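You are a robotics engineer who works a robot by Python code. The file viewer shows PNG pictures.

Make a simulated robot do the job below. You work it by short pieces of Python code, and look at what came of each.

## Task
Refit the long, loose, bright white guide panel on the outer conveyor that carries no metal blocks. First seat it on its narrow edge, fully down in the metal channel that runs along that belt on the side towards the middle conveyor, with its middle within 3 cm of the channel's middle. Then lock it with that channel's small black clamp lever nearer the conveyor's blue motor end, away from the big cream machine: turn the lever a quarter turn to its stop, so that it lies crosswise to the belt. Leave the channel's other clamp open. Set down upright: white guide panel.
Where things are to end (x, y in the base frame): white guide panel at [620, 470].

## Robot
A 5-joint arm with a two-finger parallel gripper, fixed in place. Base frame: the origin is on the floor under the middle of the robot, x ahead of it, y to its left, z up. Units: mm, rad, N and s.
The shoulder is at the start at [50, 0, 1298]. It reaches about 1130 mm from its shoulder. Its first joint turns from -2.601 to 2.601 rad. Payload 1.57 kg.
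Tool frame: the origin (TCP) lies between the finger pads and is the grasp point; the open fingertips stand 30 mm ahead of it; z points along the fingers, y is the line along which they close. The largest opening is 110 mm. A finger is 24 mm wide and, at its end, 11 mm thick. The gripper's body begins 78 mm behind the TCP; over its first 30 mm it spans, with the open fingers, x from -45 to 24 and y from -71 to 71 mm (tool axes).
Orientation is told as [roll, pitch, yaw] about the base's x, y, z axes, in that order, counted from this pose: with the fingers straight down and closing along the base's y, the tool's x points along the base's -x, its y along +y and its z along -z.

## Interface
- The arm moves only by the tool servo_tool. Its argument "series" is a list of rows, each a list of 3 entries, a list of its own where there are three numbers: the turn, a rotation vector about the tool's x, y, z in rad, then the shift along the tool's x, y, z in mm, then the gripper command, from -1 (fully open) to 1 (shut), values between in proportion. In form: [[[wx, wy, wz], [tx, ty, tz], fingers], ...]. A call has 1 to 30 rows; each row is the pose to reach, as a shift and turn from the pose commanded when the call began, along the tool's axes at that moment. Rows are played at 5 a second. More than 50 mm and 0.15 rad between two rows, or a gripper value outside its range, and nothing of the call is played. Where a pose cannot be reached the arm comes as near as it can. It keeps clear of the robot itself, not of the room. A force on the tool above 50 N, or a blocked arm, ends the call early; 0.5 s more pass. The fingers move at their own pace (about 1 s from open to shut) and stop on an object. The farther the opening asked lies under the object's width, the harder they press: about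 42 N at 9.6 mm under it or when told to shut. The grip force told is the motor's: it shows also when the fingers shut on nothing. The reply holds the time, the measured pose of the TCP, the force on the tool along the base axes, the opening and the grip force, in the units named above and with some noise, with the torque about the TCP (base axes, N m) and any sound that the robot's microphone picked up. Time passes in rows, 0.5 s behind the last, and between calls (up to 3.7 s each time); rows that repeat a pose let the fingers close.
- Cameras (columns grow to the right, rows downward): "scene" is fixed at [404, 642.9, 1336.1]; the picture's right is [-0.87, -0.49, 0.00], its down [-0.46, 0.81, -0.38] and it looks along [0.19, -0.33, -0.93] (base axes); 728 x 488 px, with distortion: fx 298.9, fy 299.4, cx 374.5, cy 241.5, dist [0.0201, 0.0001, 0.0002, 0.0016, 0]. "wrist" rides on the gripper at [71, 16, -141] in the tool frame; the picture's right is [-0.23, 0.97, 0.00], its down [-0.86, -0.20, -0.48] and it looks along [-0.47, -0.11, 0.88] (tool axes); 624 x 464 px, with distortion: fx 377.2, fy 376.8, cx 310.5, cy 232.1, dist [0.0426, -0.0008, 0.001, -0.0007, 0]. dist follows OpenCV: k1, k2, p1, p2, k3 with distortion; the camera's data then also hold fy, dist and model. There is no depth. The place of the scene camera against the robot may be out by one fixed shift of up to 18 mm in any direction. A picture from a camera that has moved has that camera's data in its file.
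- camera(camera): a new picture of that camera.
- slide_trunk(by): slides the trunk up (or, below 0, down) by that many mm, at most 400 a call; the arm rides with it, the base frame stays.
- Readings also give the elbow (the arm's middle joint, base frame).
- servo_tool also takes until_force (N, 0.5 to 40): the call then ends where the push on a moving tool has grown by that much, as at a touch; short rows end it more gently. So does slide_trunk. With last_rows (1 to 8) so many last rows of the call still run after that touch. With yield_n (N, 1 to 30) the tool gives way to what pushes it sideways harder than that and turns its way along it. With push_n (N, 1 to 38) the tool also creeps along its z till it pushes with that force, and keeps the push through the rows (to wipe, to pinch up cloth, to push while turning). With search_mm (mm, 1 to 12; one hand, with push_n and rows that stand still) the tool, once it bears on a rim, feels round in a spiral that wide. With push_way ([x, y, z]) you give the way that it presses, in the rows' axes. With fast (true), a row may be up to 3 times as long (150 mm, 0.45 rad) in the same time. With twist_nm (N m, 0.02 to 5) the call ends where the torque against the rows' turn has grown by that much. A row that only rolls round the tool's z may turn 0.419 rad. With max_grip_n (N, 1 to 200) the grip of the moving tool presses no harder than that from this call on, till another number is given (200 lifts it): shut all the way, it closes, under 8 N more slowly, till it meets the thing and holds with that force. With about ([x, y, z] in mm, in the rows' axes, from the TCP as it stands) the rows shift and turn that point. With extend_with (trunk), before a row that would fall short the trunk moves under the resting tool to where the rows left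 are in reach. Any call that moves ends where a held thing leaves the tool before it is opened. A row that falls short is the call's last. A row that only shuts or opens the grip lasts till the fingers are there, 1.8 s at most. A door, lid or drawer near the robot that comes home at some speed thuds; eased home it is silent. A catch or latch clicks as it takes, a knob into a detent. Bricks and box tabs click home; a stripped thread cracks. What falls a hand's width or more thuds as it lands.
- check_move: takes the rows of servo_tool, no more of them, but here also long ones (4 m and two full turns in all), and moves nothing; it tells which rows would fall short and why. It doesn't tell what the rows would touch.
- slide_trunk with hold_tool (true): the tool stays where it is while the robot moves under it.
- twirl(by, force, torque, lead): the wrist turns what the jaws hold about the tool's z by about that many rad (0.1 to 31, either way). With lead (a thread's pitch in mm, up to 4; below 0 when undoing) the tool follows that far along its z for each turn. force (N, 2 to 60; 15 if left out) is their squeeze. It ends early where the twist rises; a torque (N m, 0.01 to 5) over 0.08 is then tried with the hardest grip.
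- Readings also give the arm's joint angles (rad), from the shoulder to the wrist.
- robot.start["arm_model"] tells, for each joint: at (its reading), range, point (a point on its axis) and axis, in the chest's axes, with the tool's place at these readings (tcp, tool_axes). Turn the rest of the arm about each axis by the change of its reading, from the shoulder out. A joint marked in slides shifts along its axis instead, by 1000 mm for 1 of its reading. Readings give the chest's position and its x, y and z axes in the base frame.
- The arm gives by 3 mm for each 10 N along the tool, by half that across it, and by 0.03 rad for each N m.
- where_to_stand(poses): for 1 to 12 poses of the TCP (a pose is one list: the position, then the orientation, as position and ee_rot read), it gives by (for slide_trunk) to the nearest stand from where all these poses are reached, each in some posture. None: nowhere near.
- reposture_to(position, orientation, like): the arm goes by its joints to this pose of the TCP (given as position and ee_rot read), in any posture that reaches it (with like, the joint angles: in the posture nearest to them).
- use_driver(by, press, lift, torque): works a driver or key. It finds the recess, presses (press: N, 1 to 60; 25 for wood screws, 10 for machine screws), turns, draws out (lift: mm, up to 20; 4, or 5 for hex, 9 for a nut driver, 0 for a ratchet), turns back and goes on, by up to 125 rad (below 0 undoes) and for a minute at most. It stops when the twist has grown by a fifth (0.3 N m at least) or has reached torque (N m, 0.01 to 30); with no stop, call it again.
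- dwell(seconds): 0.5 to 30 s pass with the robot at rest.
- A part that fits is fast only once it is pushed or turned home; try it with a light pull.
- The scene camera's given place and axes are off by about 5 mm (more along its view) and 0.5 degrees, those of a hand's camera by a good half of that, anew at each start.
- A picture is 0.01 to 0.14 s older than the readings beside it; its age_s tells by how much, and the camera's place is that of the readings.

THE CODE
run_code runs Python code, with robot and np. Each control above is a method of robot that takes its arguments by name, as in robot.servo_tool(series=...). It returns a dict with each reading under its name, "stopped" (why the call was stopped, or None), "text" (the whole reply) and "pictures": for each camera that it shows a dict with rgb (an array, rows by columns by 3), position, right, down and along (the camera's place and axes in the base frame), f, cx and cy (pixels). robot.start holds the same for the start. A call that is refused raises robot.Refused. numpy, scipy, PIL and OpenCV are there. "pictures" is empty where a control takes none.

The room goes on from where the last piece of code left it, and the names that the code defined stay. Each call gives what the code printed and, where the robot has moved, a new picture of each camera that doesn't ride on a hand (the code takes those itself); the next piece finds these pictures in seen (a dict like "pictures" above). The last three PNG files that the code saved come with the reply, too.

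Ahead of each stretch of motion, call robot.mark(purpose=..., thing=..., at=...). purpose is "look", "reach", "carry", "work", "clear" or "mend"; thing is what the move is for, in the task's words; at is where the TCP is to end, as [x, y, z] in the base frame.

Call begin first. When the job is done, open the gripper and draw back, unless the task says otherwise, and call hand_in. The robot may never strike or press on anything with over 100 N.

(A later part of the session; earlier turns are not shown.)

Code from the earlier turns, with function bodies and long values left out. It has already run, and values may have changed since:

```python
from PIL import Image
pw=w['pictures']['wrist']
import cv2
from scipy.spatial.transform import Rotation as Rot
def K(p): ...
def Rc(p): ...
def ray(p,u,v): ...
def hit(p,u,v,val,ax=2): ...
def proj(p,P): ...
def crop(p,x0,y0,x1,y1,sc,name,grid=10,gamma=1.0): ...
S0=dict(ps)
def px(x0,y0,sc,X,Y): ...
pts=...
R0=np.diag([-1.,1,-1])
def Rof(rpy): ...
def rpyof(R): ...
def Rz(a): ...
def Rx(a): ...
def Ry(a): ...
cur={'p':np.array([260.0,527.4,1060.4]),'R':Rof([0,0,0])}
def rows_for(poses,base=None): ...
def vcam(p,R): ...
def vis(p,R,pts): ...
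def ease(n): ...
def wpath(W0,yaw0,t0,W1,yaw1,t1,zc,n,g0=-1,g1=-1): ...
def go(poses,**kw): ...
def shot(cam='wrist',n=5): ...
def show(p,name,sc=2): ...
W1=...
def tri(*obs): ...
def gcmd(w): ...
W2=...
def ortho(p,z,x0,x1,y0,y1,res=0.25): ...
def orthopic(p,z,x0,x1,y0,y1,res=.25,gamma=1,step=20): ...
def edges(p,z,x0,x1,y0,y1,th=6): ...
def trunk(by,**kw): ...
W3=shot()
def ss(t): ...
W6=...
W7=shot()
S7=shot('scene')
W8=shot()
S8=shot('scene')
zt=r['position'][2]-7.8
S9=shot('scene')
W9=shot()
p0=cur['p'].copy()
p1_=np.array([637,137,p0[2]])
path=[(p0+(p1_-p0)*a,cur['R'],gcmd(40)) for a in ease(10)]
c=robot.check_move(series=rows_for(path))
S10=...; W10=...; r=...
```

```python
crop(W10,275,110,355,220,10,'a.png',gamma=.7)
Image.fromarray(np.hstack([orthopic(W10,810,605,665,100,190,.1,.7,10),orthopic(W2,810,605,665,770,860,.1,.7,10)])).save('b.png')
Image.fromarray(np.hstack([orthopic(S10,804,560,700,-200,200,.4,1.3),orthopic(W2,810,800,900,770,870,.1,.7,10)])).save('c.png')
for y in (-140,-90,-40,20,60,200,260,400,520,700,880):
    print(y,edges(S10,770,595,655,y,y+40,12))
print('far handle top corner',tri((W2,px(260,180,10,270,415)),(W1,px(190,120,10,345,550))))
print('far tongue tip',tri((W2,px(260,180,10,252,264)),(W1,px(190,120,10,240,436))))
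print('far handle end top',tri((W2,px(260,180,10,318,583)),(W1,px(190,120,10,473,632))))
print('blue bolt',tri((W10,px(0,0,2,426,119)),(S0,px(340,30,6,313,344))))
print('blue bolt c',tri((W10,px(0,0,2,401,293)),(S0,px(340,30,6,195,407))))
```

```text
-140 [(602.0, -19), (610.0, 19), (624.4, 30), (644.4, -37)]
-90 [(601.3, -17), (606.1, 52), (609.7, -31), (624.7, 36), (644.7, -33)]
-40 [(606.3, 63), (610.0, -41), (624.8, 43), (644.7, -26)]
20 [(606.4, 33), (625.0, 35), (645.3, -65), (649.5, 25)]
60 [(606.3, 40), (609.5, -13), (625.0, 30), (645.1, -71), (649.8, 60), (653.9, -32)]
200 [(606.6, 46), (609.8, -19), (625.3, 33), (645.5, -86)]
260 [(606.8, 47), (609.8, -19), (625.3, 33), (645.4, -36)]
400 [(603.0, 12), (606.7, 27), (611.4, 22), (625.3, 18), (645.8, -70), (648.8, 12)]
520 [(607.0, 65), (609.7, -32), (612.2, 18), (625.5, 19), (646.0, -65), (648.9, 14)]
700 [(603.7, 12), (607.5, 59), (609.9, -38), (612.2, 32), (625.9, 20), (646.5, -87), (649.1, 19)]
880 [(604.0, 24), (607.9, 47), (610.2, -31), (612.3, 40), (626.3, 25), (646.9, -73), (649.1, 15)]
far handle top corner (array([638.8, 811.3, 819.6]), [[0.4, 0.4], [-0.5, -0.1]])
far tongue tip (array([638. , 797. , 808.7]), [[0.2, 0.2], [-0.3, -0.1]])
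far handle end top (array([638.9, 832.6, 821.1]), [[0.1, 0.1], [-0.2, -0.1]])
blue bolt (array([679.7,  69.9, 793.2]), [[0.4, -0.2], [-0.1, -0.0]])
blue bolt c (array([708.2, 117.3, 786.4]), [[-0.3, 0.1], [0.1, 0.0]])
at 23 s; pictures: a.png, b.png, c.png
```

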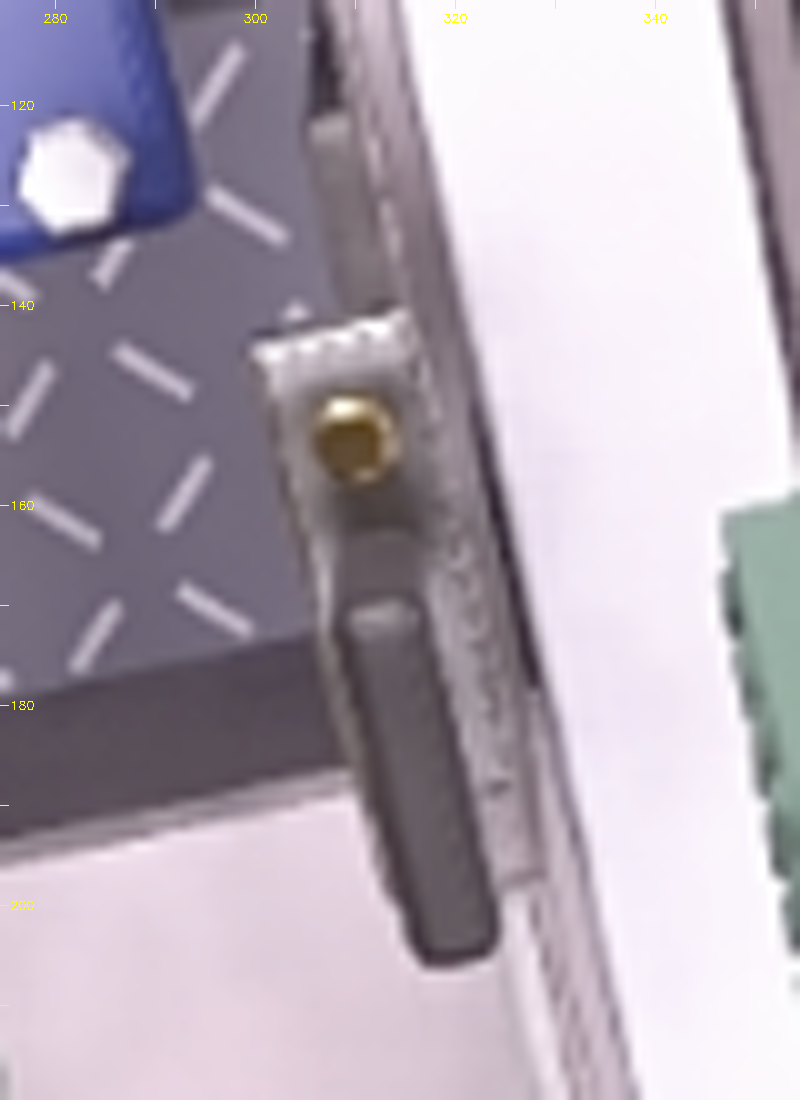

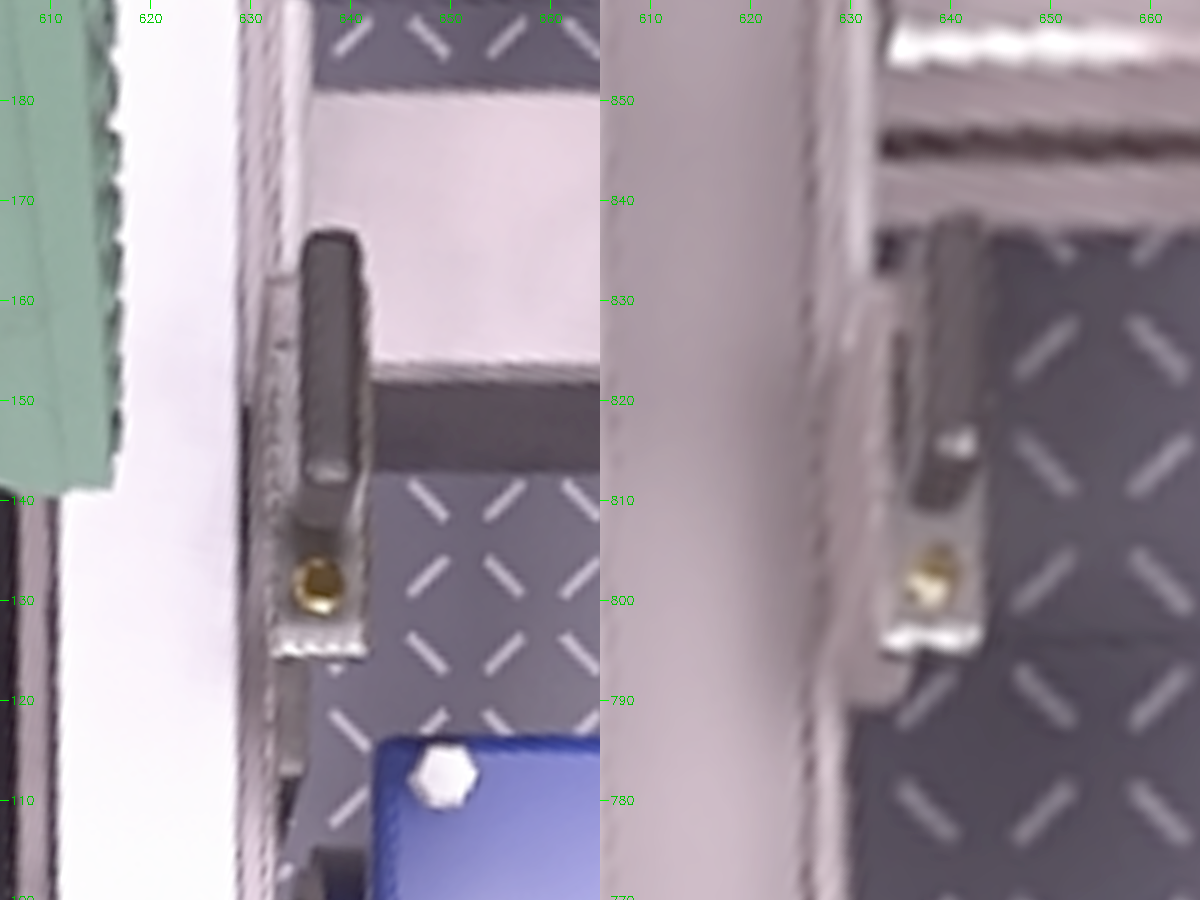

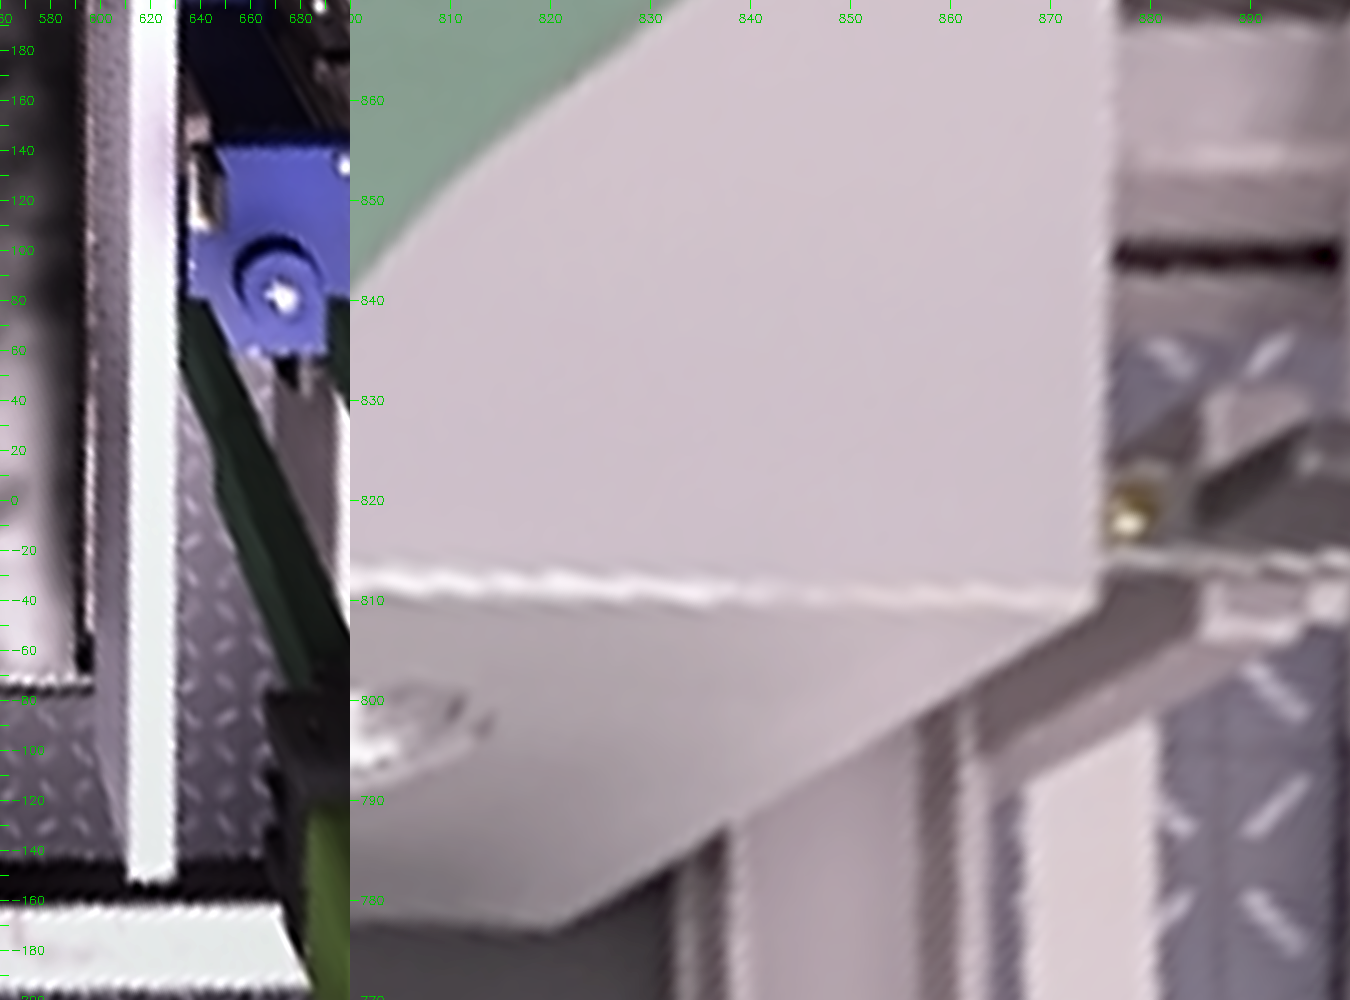

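```python
from scipy.optimize import least_squares
views={'S':S0,'w0':pw,'W1':W1,'W2':W2,'W3':W3,'W6':W6,'W9':W9,'W10':W10}
wn=[k for k in views if k!='S']
man=[[('S',pts['pivot b']),('W1',px(190,120,10,278,464)),('W2',px(260,180,10,262,311))],
 [('S',px(130,330,6,935,800)),('W1',px(0,0,2,662,112)),('w0',px(400,60,5,962,808)),('W2',px(0,0,2,897,364))],
 [('W10',px(0,0,2,426,119)),('S',px(340,30,6,313,344))],
 [('W10',px(0,0,2,401,293)),('S',px(340,30,6,195,407))],
 [('W10',px(0,0,2,307,48)),('S',px(340,30,6,283,296))],
 [('W10',px(0,0,2,496,0)),('S',px(340,30,6,403,345))]]
def corr(p,rv,t):
    M=Rc(p); U,_,Vt=np.linalg.svd(M); M=U@Vt
    c=dict(p); c['position']=p['position']+M.T@t; M2=Rot.from_rotvec(rv).as_matrix()@M; c['right'],c['down'],c['along']=M2; return c
def cams(x):
    o={'S':corr(S0,x[0:3],x[3:6])}
    for i,k in enumerate(wn):
        e=x[12+6*i:18+6*i]; o[k]=corr(views[k],x[6:9]+e[:3],x[9:12]+e[3:])
    return o
def rays(p,uv):
    n=cv2.undistortPoints(np.array(uv,float).reshape(-1,1,2),K(p),np.array(p['dist'],float))[:,0]
    return np.c_[n,np.ones(len(n))]@Rc(p)
def hits(p,uv,z=0):
    d=rays(p,uv); return p['position']+d*((z-p['position'][2])/d[:,2])[:,None]
def floormatch(C,pairs,rad=7):
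    res=2.; O={}
    for k in set(sum(pairs,())):
        im,xs,ys=ortho(C[k],0,-100,1400,-100,1900,res); g=im.astype(np.float32).mean(2)
        O[k]=cv2.GaussianBlur(g,(0,0),1)-cv2.GaussianBlur(g,(0,0),5)
    out=[]; h=18
    for a,b in pairs:
        A=[];B=[]
        for i in range(h+rad,len(ys)-h-rad,16):
            for j in range(h+rad,len(xs)-h-rad,16):
                T=O[a][i-h:i+h,j-h:j+h]; Sx=O[b][i-h-rad:i+h+rad,j-h-rad:j+h+rad]
                if T.std()<1.5 or Sx.std()<1.5: continue
                if T.mean(0).std()>.45*T.std() or T.mean(1).std()>.45*T.std(): continue
                m=cv2.matchTemplate(Sx,T,cv2.TM_CCOEFF_NORMED); _,mx,_,(u,v)=cv2.minMaxLoc(m)
                if mx<.85 or u in(0,2*rad) or v in (0,2*rad): continue
                du=.5*(m[v,u-1]-m[v,u+1])/(m[v,u-1]-2*mx+m[v,u+1]); dv=.5*(m[v-1,u]-m[v+1,u])/(m[v-1,u]-2*mx+m[v+1,u])
                A.append([xs[j],ys[i],0]); B.append([xs[j]+(u+du-rad)*res,ys[i]-(v+dv-rad)*res,0])
        if A:
            D=np.array(B)-A; print(a,b,len(A),np.median(D,0).round(1),D.std(0).round(1))
            out.append((a,b,proj(C[a],A),proj(C[b],B)))
    return out
sig=np.r_[[.009]*3,[12]*3,[.005]*3,[3]*3,np.tile([.0012]*3+[.6]*3,len(wn))]
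def resid(x,FM):
    C=cams(x); r=[x/sig]
    for m in man:
        A=np.zeros((3,3)); b=np.zeros(3)
        for k,uv in m:
            d=ray(C[k],*uv); M=np.eye(3)-np.outer(d,d); A+=M; b+=M@C[k]['position']
        X=np.linalg.solve(A,b)
        for k,uv in m: r.append((proj(C[k],X)[0]-uv)/.5)
    for a,b,ua,ub in FM: r.append(((proj(C[b],hits(C[a],ua))-ub)/.5).ravel())
    return np.concatenate(r)
x=np.zeros(len(sig))
pairs=[('w0','W2'),('w0','W1'),('W1','W2'),('W2','W3'),('W6','W9'),('W3','W9'),('S','w0'),('S','W2'),('S','W3'),('S','W6'),('S','W9'),('S','W10'),('S','W1')]
x=least_squares(resid,x,args=([],),x_scale=sig).x
for it in range(2):
    FM=floormatch(cams(x),pairs)
    o=least_squares(resid,x,args=(FM,),x_scale=sig,loss='soft_l1'); x=o.x
    print(x[:12].round(4),np.sqrt(np.mean(o.fun**2)))
C=cams(x)
for m in man: print(tri(*[(C[k],uv) for k,uv in m]))
```

```text
w0 W2 7 [1.  0.5 0. ] [0.2 0.1 0. ]
w0 W1 3 [0.3 2.5 0. ] [0.1 0.2 0. ]
W2 W3 9 [4.4 3.1 0. ] [3.4 4.7 0. ]
W6 W9 72 [-1.7  0.9  0. ] [0.6 0.7 0. ]
W3 W9 10 [ 0.5 -0.1  0. ] [0.2 0.9 0. ]
S w0 268 [ 2.2 -3.1  0. ] [1.7 1.3 0. ]
S W2 37 [ 6.2 -3.   0. ] [0.6 0.6 0. ]
S W3 45 [ 3.5 -7.3  0. ] [0.7 0.9 0. ]
S W6 39 [ 5.1 -7.5  0. ] [0.4 0.3 0. ]
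S W9 25 [6.6 1.3 0. ] [0.7 0.4 0. ]
S W10 8 [ 7.6 -0.8  0. ] [1.5 0.6 0. ]
S W1 19 [ 1.6 -5.7  0. ] [0.3 0.5 0. ]
[-7.90000e-03  3.00000e-03 -2.60000e-03 -3.77900e-01  5.75470e+00
  1.75434e+01  2.00000e-04  2.90000e-03  2.80000e-03  4.01380e+00
  1.91370e+00  1.43400e+00] 0.34894239590511217
w0 W2 10 [0.  0.1 0. ] [0.1 0.  0. ]
w0 W1 3 [-0.1  0.5  0. ] [0.1 0.2 0. ]
W2 W3 11 [1.6 2.8 0. ] [5.7 6.1 0. ]
W6 W9 72 [-0. -0.  0.] [0.3 0.3 0. ]
W3 W9 10 [ 0.2 -0.   0. ] [0.1 0.1 0. ]
S w0 274 [-0.  0.  0.] [0.2 0.1 0. ]
S W2 44 [ 0.1 -0.   0. ] [0.1 0.2 0. ]
S W3 44 [-0.  0.  0.] [0.2 0.1 0. ]
S W6 39 [0.1 0.  0. ] [0.2 0.1 0. ]
S W9 24 [-0.1 -0.1  0. ] [0.1 0.1 0. ]
S W10 9 [ 0.1 -0.1  0. ] [0.2 0.1 0. ]
S W1 18 [-0.   0.1  0. ] [0.1 0.1 0. ]
[-8.00000e-03  3.00000e-03 -2.70000e-03 -2.77900e-01  5.89790e+00
  1.75831e+01  2.00000e-04  3.00000e-03  2.80000e-03  4.17400e+00
  1.84380e+00  1.54770e+00] 0.5397662838638767
(array([634.4, 801.3, 817.4]), [[-0.9, 0.0], [-0.0, -0.5], [0.4, -0.3]])
(array([454.9, 809. , 813.4]), [[0.2, 0.2], [0.1, 0.3], [-0.2, 0.1], [-0.2, -0.2]])
(array([679.3,  73.6, 786.7]), [[-0.5, 0.3], [0.1, 0.1]])
(array([707.4, 121.7, 781.6]), [[-0.2, 0.1], [0.1, 0.0]])
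(array([707. ,  48.9, 780.5]), [[0.4, -0.2], [-0.1, -0.0]])
(array([650.4,  49.5, 780.5]), [[0.2, -0.1], [-0.1, -0.0]])
at 23 s; pictures: none, as the robot has not moved
```

```python
def Sc(p): 
    c=dict(C['S']); c['rgb']=p['rgb']; return c
print(C['S']['position'])
for y in (-60,200,500,880): print(y,edges(C['S'],773,595,655,y,y+40,20))
for y in (620,900,1000): print(y,edges(C['W1'],773,595,655,y,y+40,20))
Image.fromarray(np.hstack([orthopic(C['S'],770,440,700,-200,200,.4,1.3),orthopic(Sc(S10),804,560,700,-200,200,.4,1.3),orthopic(C['W1'],770,440,700,950,1350,.4,.8)])).save('a.png')
Image.fromarray(np.hstack([orthopic(C['S'],770,400,1200,-250,1250,1.2,1.,100),orthopic(C['W1'],770,400,1200,-250,1250,1.2,.8,100)])).save('b.png')
Image.fromarray(orthopic(W2,806,850,950,780,860,.1,.7,10)).save('c.png')
```

```text
[ 404.83019532  641.99545582 1317.59266   ]
-60 [(600.1, -60), (603.9, 66), (626.4, -33), (629.7, 35), (632.9, -30)]
200 [(601.7, -83), (604.7, 74), (626.7, -35), (629.7, 62), (633.0, -83)]
500 [(602.2, -105), (604.8, 101), (627.3, -69), (630.0, 85), (632.8, -53)]
880 [(602.7, -129), (605.2, 75), (627.9, -44), (630.4, 63)]
620 [(603.9, -138), (606.4, 116), (608.3, -21), (629.1, -65), (631.7, 97), (634.7, -76)]
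900 [(604.5, -98), (607.0, 43), (629.5, -22), (632.2, 33)]
1000 [(604.7, -90), (607.4, 35), (629.6, -20), (632.4, 32), (635.4, -30)]
at 23 s; pictures: a.png, b.png, c.png
```

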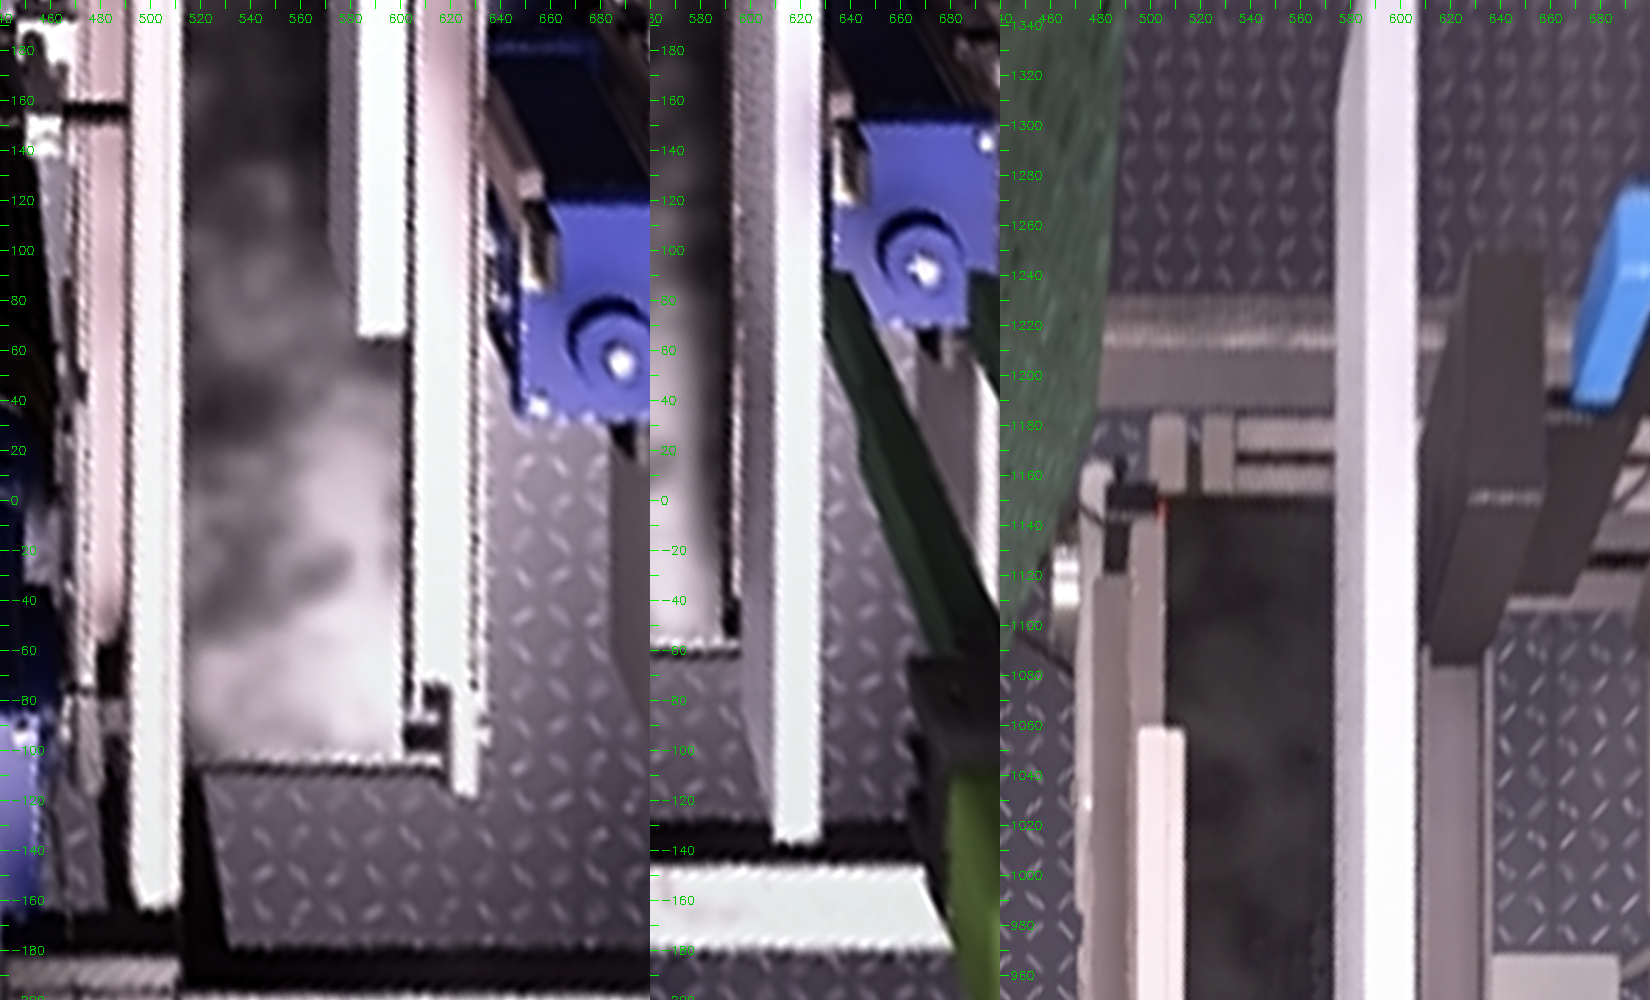

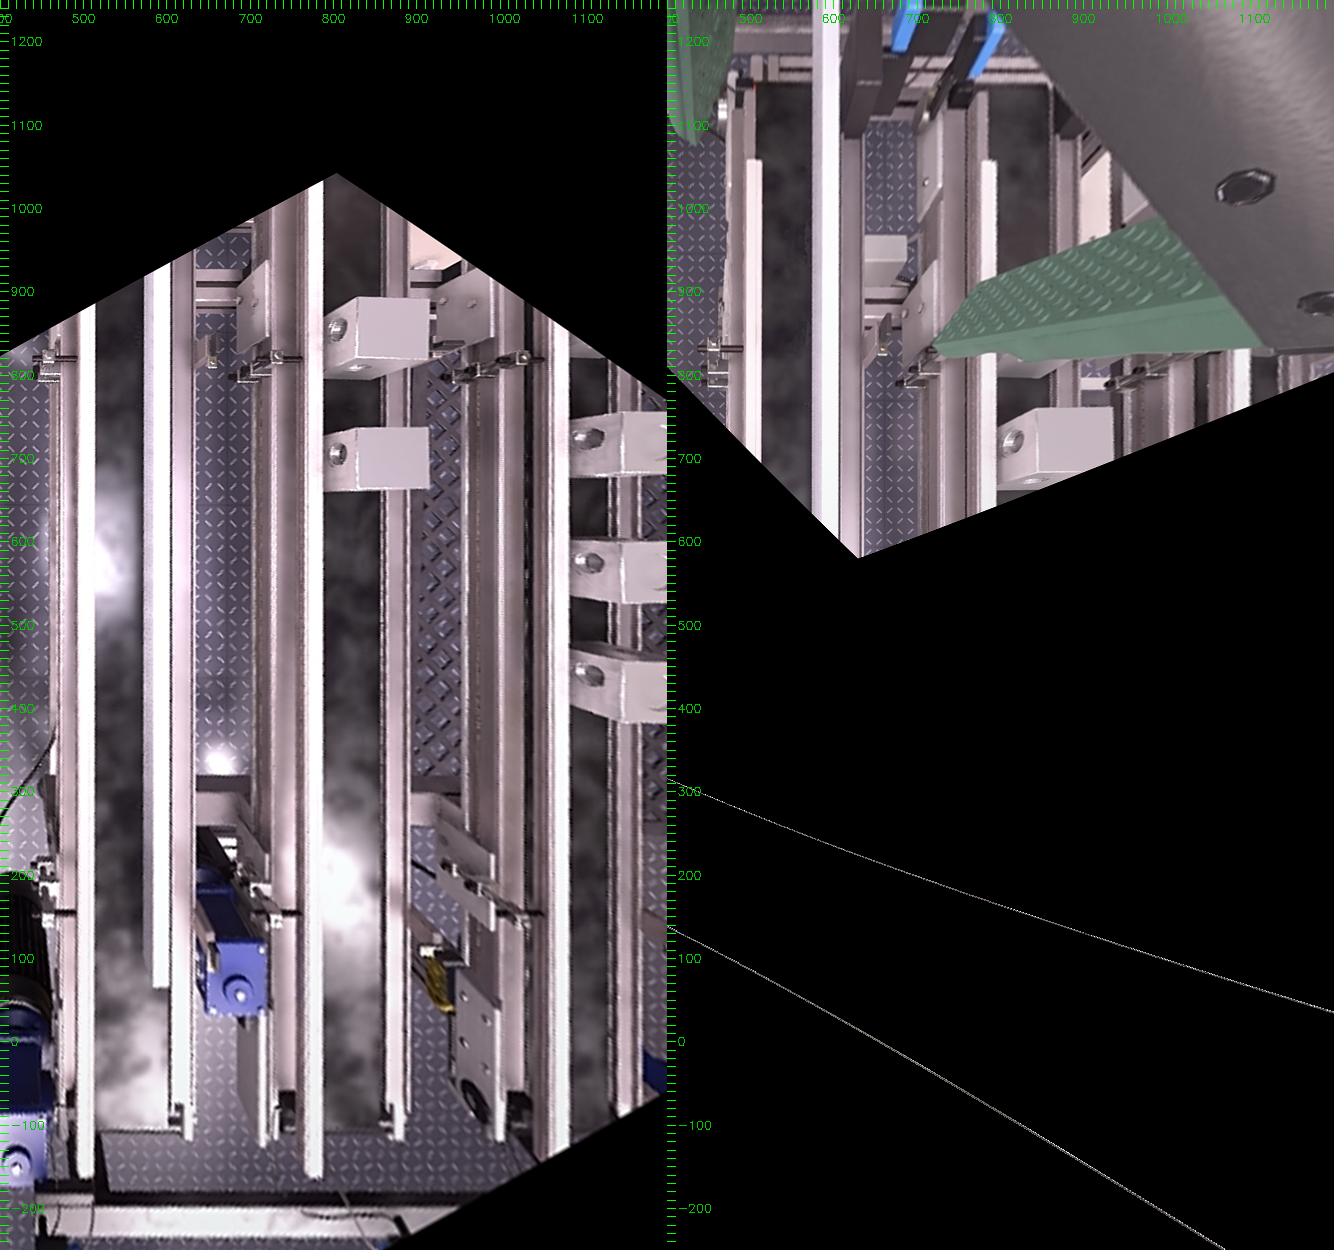

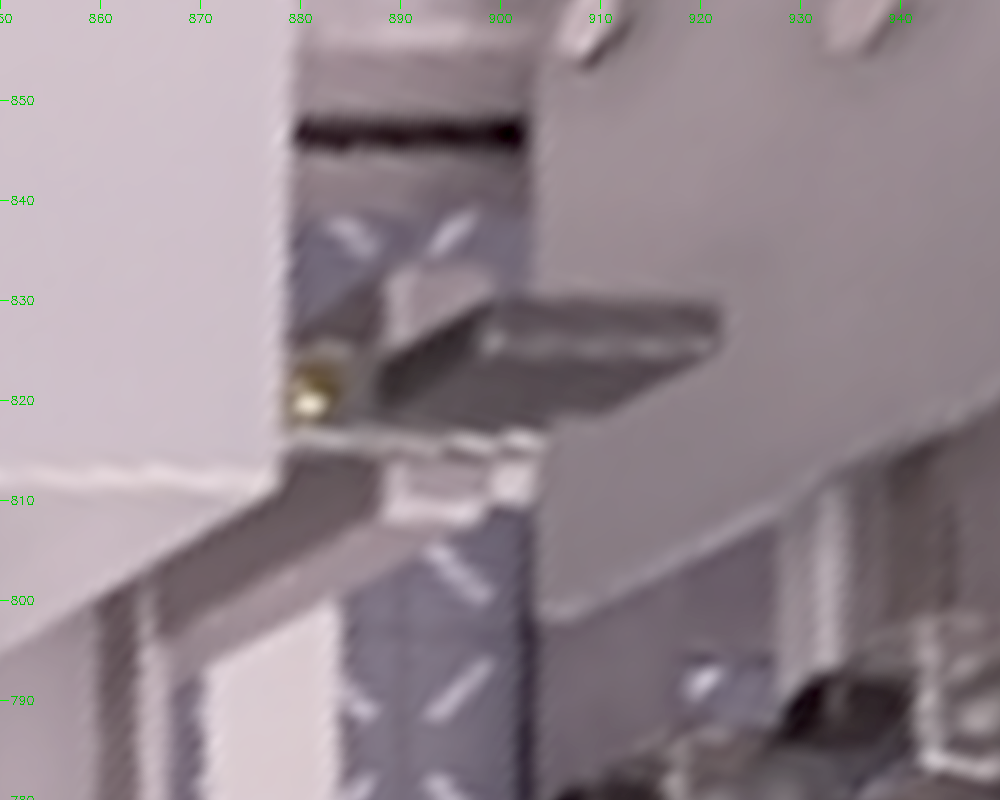

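```python
crop(W10,230,140,390,220,8,'a.png')
print(hit(W10,262,180.5,860.6),hit(W10,346.5,161,860.6))
for y in (80,100,120): print(edges(W10,803,600,640,y,y+6,30))
print('handle',edges(W10,821,628,646,145,158,15))
print('plate',edges(W10,808,628,646,125.5,128,15))
print('pin',hit(W10,*px(275,110,10,355,440),811),'handle top ends',hit(W10,*px(275,110,10,380,603),821),hit(W10,*px(275,110,10,458,965),821),'base',hit(W10,*px(275,110,10,375,530),808),'post end',hit(W10,*px(275,110,10,520,885),803))
```

```text
[659.03571876 124.13335198 860.6       ] [617.38621116 123.83444911 860.6       ]
[(605.2, -83), (606.4, 131), (609.0, -124), (610.3, 251), (628.6, -124), (629.4, 125), (631.3, -93), (631.9, 30), (632.8, -166), (636.5, 177), (638.5, -98)]
[(606.4, 113), (609.3, -85), (610.4, 230), (628.7, -149), (629.6, 95), (631.2, -61), (631.9, 46), (632.6, -116), (634.5, -47)]
[(606.5, 120), (609.3, -84), (610.5, 207), (628.9, -147), (631.9, 38), (632.8, -45)]
handle [(629.2, 55), (630.2, -47), (632.1, 22), (634.2, -101), (635.3, 16), (638.8, -24), (640.8, 88)]
plate [(628.7, -135), (631.8, 53), (633.1, 63), (634.7, -45), (635.6, 32), (636.9, -23), (637.9, 28), (639.0, -28), (640.0, 34), (641.3, -112)]
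pin [636.82506888 131.18752945 811.        ] handle top ends [636.92882344 138.06961543 821.        ] [637.50784844 161.96997973 821.        ] base [637.13214702 137.89497512 808.        ] post end [633.63372539 165.44969154 803.        ]
at 23 s; pictures: a.png
```

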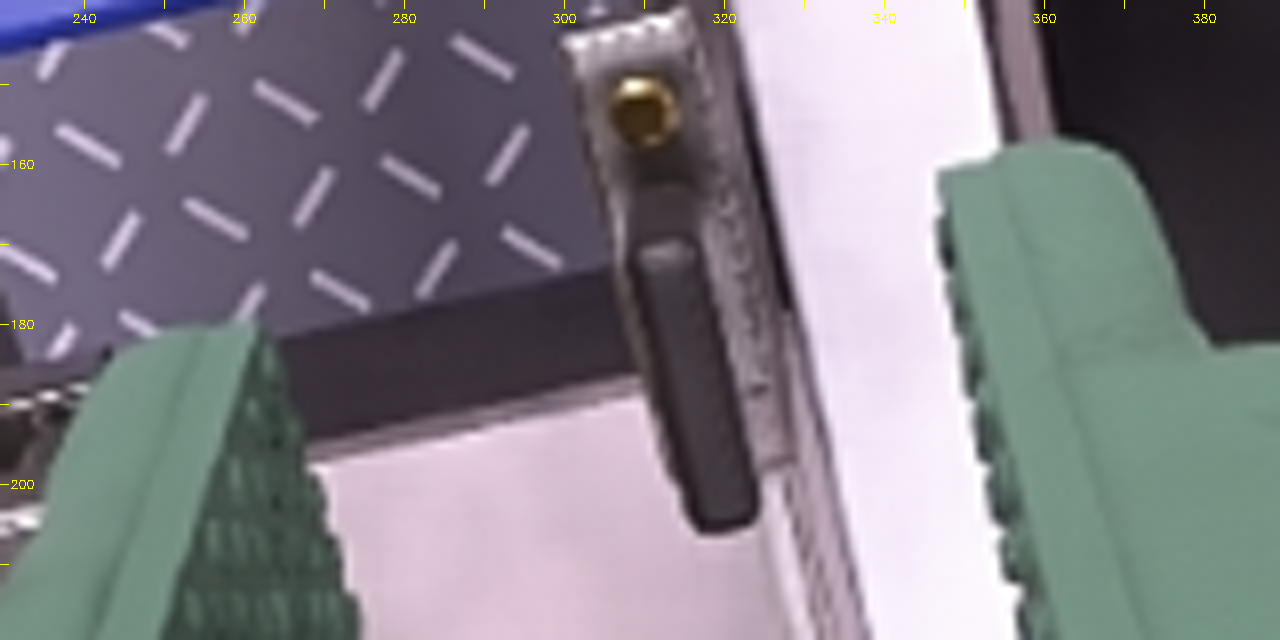

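```python
cur['p']=np.array([638.0,137.3,890.9]); cur['R']=Rof([-0.0028,-0.0035,1.5703])
R90=Rz(np.pi/2)@R0
def lin(p1,R1,n,g0,g1):
    p0=cur['p'].copy(); Ra=cur['R']; rv=Rot.from_matrix(Ra.T@R1).as_rotvec()
    return [(p0+(np.array(p1)-p0)*a,Ra@Rot.from_rotvec(rv*a).as_matrix(),g0+(g1-g0)*a) for a in ease(n)]
robot.mark(purpose='mend',thing='white guide panel',at=[620,199,821])
r=go(lin([619.7,188,890.9],R90,3,gcmd(40),gcmd(40)))
r=trunk(-70)
W11=shot(); show(W11,'w11.png'); S11=shot('scene'); print(W11['position'])
zt=r['position'][2]-30
print(hit(W11,262,180.5,zt),hit(W11,346.5,161,zt))
for y in (120,140,160): print(edges(W11,803,600,640,y,y+6,30))
```

```text
time: 24.4
position: [619.3, 188.4, 891.7]
ee_rot: [-0.003, -0.003, 1.568]
force: [0.3, 0.1, 0.5]
torque: [-0.03, -0.02, 0.01]
grip_width: 40.0
finger_force: 0.0
joint angles: [-0.319, 0.0, 0.0, 0.08, 0.002, -1.569, -1.251]
elbow: [524.8, 160.2, 1130.5]
joints allow a turn about the tool's z of: [4.189, -1.745]
trunk travel left (down, up): [-624.0, 346.0]
chest position: [-0.5, -0.2, 1129.1]
chest axes: [[1.0, 0.0, 0.0001], [0.0, 1.0, -0.0001], [-0.0001, 0.0001, 1.0]]
time: 25.7
position: [620.0, 189.9, 819.9]
ee_rot: [-0.003, -0.003, 1.57]
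force: [-0.2, 0.3, 0.2]
torque: [-0.01, 0.02, 0.0]
grip_width: 40.0
finger_force: 0.0
joint angles: [-0.319, 0.0, 0.0, 0.08, 0.002, -1.569, -1.251]
elbow: [525.5, 154.9, 1057.1]
trunk travel left (down, up): [-554.0, 416.0]
chest position: [0.1, -0.7, 1059.5]
chest axes: [[1.0, 0.0, 0.0001], [0.0, 1.0, 0.0], [-0.0001, 0.0, 1.0]]
[603.3 116.1 962.5]
[641.03885328 175.09523789 789.9       ] [599.36567568 174.72378508 789.9       ]
[(604.0, -253), (604.6, 77), (605.1, -44), (605.7, 255), (608.0, -235), (610.3, 139), (612.2, 162), (630.7, -97), (631.3, -71), (632.2, -47), (635.3, 33)]
[(604.6, 93), (605.1, -37), (605.8, 174), (608.0, -152), (610.3, 133), (612.3, 159), (630.6, -197), (633.6, 46), (634.9, -32)]
[(604.7, 38), (605.6, 81), (608.3, -54), (610.4, 111), (611.3, -31), (612.4, 148), (630.5, -112)]
at 26 s; pictures: scene, w11.png
```

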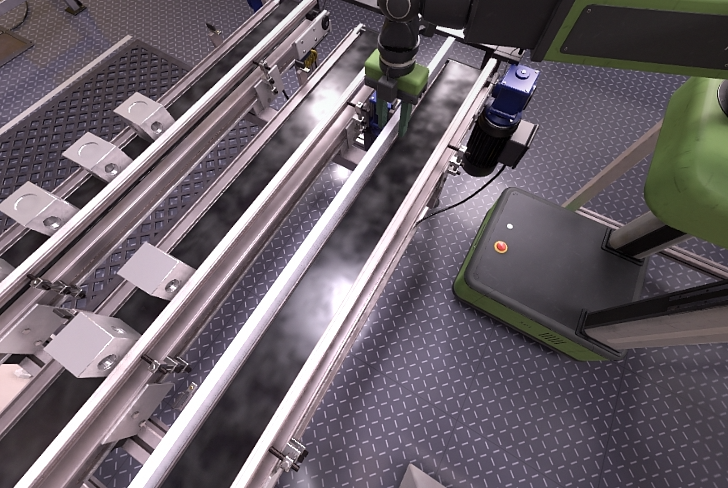

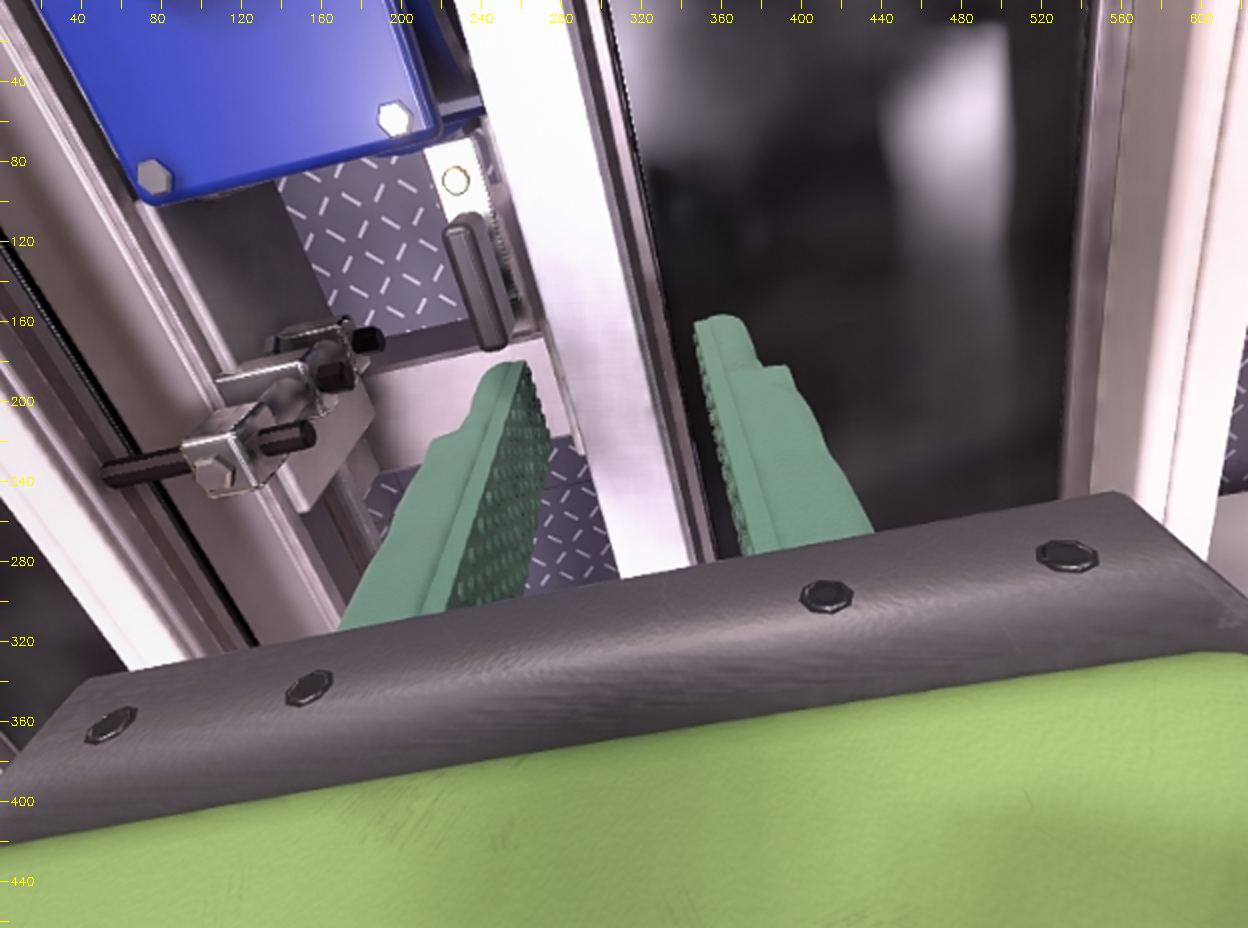

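```python
p=cur['p']+[0.4,0,0]
r=go([(p,R90,1)])
r=go([(p+[0,d,0],R90,1) for d in (3,7.5,11)],until_force=15)
S12=shot('scene'); W12=shot()
for y in (-120,-90,260,400,520,700,880): print(y,edges(S12,770,595,655,y,y+30,12))
Image.fromarray(np.hstack([orthopic(Sc(S_),804,560,700,-200,0,.4,1.3) for S_ in (S10,S12)])).save('a.png')
crop(W11,190,55,280,185,8,'b.png',gamma=.8)
```

```text
time: 26.5
position: [620.1, 190.0, 819.9]
ee_rot: [-0.003, -0.003, 1.568]
force: [1.1, -0.3, 1.4]
torque: [0.07, 0.0, -0.01]
grip_width: 17.8
finger_force: 42.2
joint angles: [-0.319, 0.0, 0.0, 0.08, 0.002, -1.569, -1.251]
elbow: [525.5, 154.9, 1057.1]
joints allow a turn about the tool's z of: [4.189, -1.745]
trunk travel left (down, up): [-554.0, 416.0]
chest position: [0.1, -0.7, 1059.6]
chest axes: [[1.0, 0.0, 0.0001], [0.0, 1.0, 0.0], [-0.0001, 0.0, 1.0]]
time: 27.6
position: [619.3, 197.8, 821.1]
ee_rot: [-0.001, -0.001, 1.568]
force: [-0.5, -2.2, 0.6]
torque: [-0.28, 0.05, -0.03]
grip_width: 17.8
finger_force: 41.6
joint angles: [-0.335, 0.0, 0.0, 0.084, 0.0, -1.571, -1.234]
elbow: [526.2, 165.9, 1059.2]
joints allow a turn about the tool's z of: [4.189, -1.745]
trunk travel left (down, up): [-554.0, 416.0]
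chest position: [0.1, -0.8, 1059.5]
chest axes: [[1.0, 0.0, 0.0001], [0.0, 1.0, 0.0001], [-0.0001, -0.0001, 1.0]]
-120 [(602.0, -46), (606.4, 23), (623.5, 38), (643.4, -35)]
-90 [(601.5, -20), (606.1, 51), (609.7, -33), (623.4, 39), (643.6, -34)]
260 [(606.9, 34), (624.5, 38), (644.5, -34)]
400 [(603.1, 12), (606.6, 16), (610.3, 22), (624.5, 18), (645.0, -71), (648.2, 14)]
520 [(607.1, 56), (609.8, -17), (624.9, 18), (645.4, -66), (648.3, 16)]
700 [(607.5, 57), (609.8, -26), (612.0, 18), (625.4, 20), (646.0, -87), (648.6, 19)]
880 [(604.0, 24), (607.8, 46), (610.1, -25), (612.2, 30), (615.9, 12), (626.0, 24), (646.6, -74), (648.9, 17)]
at 28 s; pictures: scene, a.png, b.png
```

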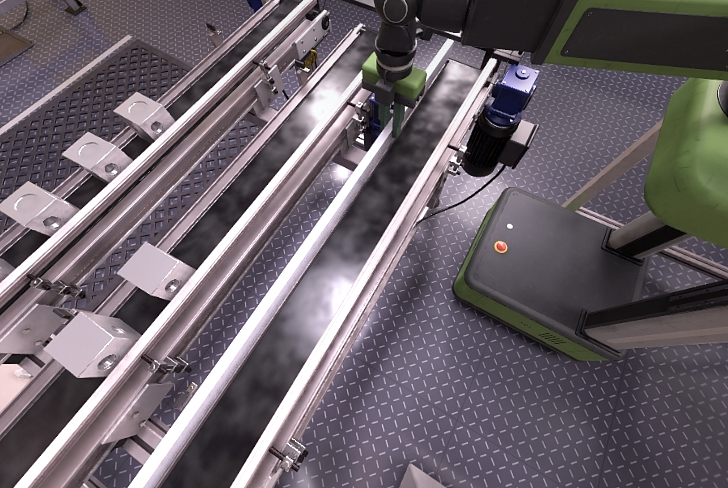

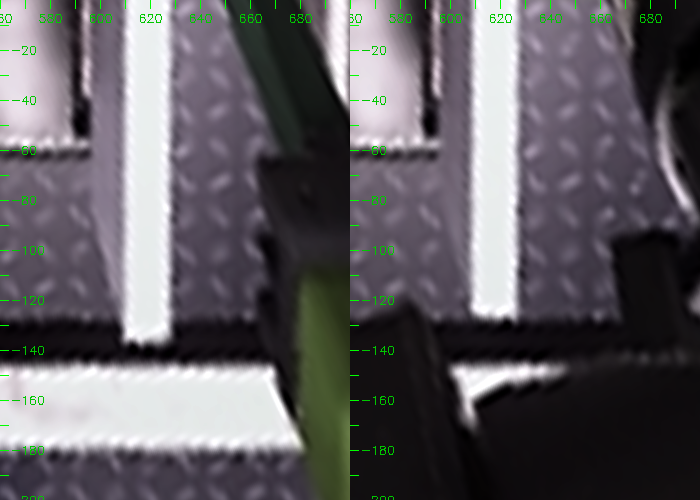

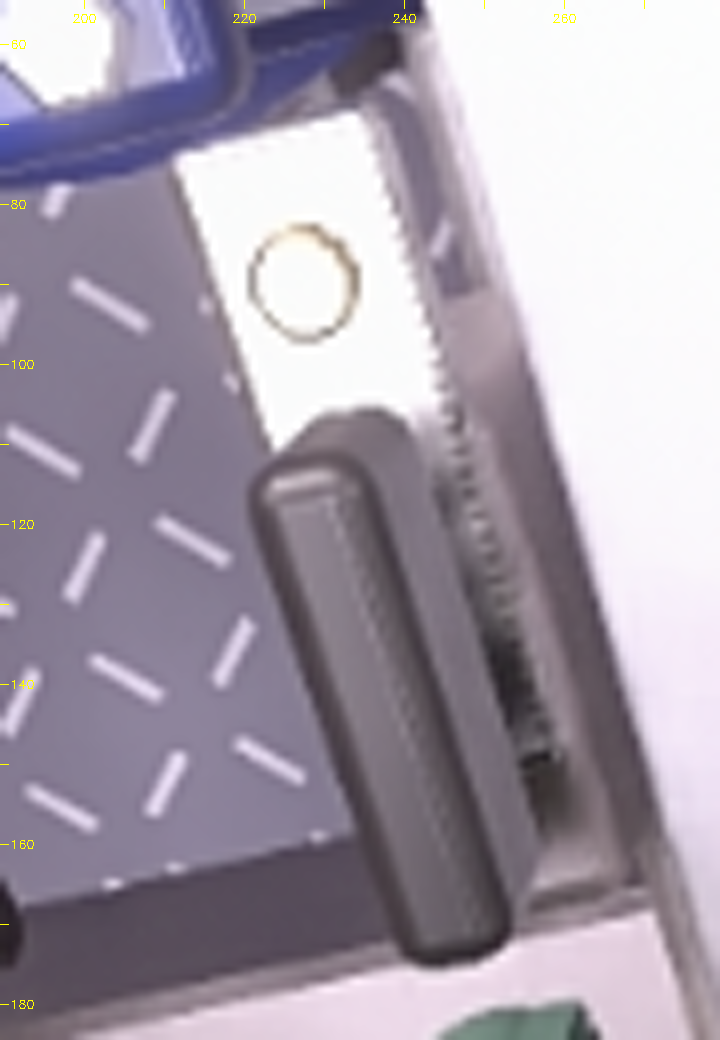

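```python
a=lambda X,Y:(W10,px(275,110,10,X,Y)); b=lambda X,Y:(W11,px(190,55,8,X,Y))
print('pin',tri(a(355,440),b(303,283)))
print('plate corner +x',tri(a(252,345),b(175,158)))
print('plate corner -x',tri(a(408,312),b(360,113)))
print('handle top near',tri(a(381,618),b(305,487)))
print('handle top end',tri(a(455,966),b(455,966)))
print('handle base',tri(a(375,530),b(358,408)))
print('post corner',tri(a(538,878),b(622,872)))
print('post bottom',hit(*((W11,)+px(190,55,8,470,295)),767),hit(*((W11,)+px(190,55,8,470,295)),774))
for y in (128,): 
    print(edges(W10,803,600,640,y-20,y-10,60)); print(edges(W11,803,600,640,y+15,y+25,60))
Image.fromarray(np.hstack([orthopic(W11,803,615,655,115,175,.07,.7,10),orthopic(W12,803,615,655,115,175,.07,.7,10),orthopic(W10,803,615,655,115,175,.07,.7,10)])).save('b.png')
```

```text
pin (array([636.6, 129.3, 818.3]), [[-0.4, 0.6], [0.6, -1.0]])
plate corner +x (array([641.4, 123.4, 814.7]), [[-0.3, 0.4], [0.5, -0.8]])
plate corner -x (array([632.2, 123.3, 816.2]), [[-0.6, 0.7], [0.9, -1.2]])
handle top near (array([636.6, 136. , 830.2]), [[-0.3, 0.4], [0.4, -0.8]])
handle top end (array([637.1, 157.9, 830.4]), [[-0.1, 0.3], [0.2, -0.5]])
handle base (array([636.7, 135.4, 816.2]), [[-0.2, 0.2], [0.2, -0.4]])
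post corner (array([631.8, 160.5, 813.5]), [[0.1, -0.2], [-0.2, 0.3]])
post bottom [639.27390626 137.20527591 767.        ] [637.985838   136.44958828 774.        ]
[(606.4, 120), (609.3, -94), (610.5, 221), (628.8, -147), (632.7, -68)]
[(604.6, 99), (605.8, 156), (608.1, -135), (610.4, 131), (612.3, 161), (630.6, -200), (637.4, 64)]
at 28 s; pictures: b.png
```

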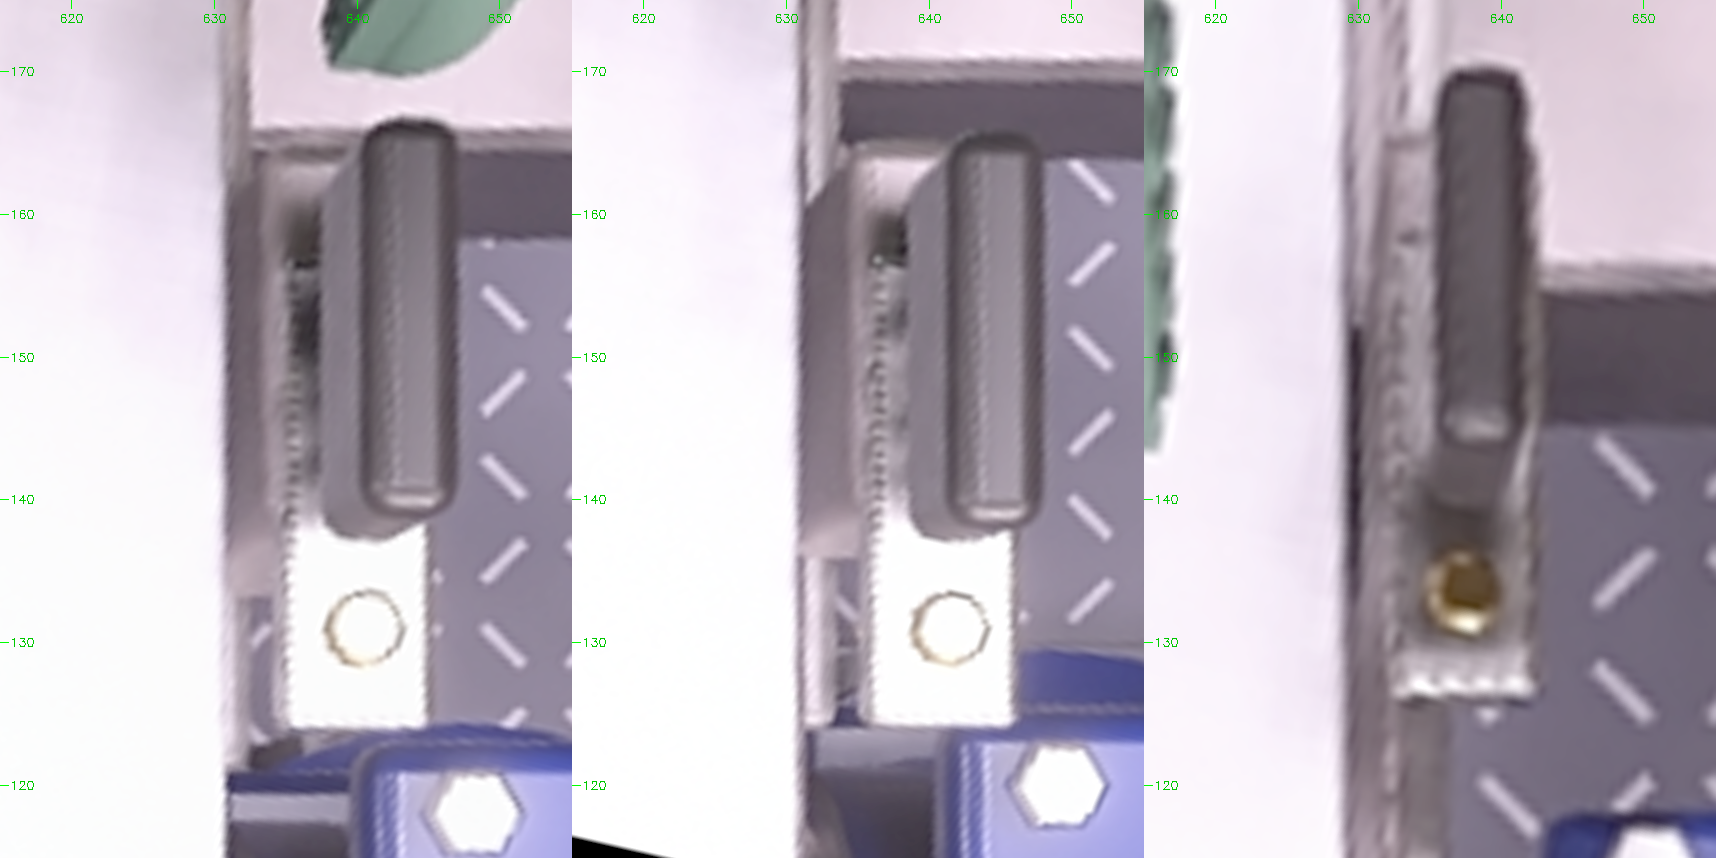

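```python
robot.mark(purpose='clear',thing='white guide panel',at=[620,199,841])
r=go([(cur['p'],R90,gcmd(30))])
r=trunk(21)
robot.mark(purpose='reach',thing='black clamp lever',at=[638,150,841])
p0=cur['p'].copy(); tgt=np.array([637.6,150.3,p0[2]]); d=tgt-p0
r=go([(p0+[d[0]*ss(i/4),d[1]*ss(i/7),0],R90,gcmd(30)) for i in range(1,8)])
W13=shot(); show(W13,'w13.png'); S13=shot('scene'); print(W13['position'])
crop(W13,240,130,380,290,7,'a.png',gamma=.8)
crop(S13,365,60,435,130,14,'b.png',gamma=.7,grid=5)
```

```text
time: 28.2
position: [620.6, 199.8, 820.6]
ee_rot: [-0.001, -0.001, 1.568]
force: [0.3, 0.4, -0.1]
mean force: [-0.03, -0.8, 0.34]
torque: [0.0, 0.02, 0.0]
grip_width: 29.8
finger_force: 0.1
joint angles: [-0.337, 0.0, 0.0, 0.084, 0.0, -1.571, -1.232]
elbow: [526.2, 165.9, 1059.2]
joints allow a turn about the tool's z of: [4.189, -1.745]
trunk travel left (down, up): [-554.0, 416.0]
chest position: [0.1, -0.7, 1059.5]
chest axes: [[1.0, 0.0, 0.0001], [0.0, 1.0, 0.0], [-0.0001, 0.0, 1.0]]
time: 29.1
position: [618.8, 199.8, 842.6]
ee_rot: [-0.001, -0.001, 1.568]
force: [0.6, -0.1, -0.6]
torque: [0.0, 0.03, 0.0]
grip_width: 29.8
finger_force: 0.0
joint angles: [-0.337, 0.0, 0.0, 0.084, 0.0, -1.571, -1.232]
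elbow: [526.1, 165.9, 1081.6]
trunk travel left (down, up): [-575.0, 395.0]
chest position: [0.4, 0.3, 1079.2]
chest axes: [[1.0, 0.0, 0.0001], [0.0, 1.0, 0.0], [-0.0001, 0.0, 1.0]]
time: 30.9
position: [637.4, 152.4, 841.8]
ee_rot: [-0.001, -0.001, 1.568]
force: [-0.1, -0.8, 0.0]
torque: [0.02, -0.03, -0.01]
grip_width: 29.8
finger_force: 0.0
joint angles: [-0.251, 0.0, 0.0, 0.087, 0.0, -1.571, -1.318]
elbow: [541.2, 125.9, 1078.1]
joints allow a turn about the tool's z of: [4.189, -1.571]
trunk travel left (down, up): [-575.0, 395.0]
chest position: [0.4, 0.3, 1079.2]
chest axes: [[1.0, 0.0, 0.0001], [0.0, 1.0, 0.0], [-0.0001, 0.0, 1.0]]
[620.3  79.6 982.9]
at 31 s; pictures: scene, w13.png, a.png, b.png
```

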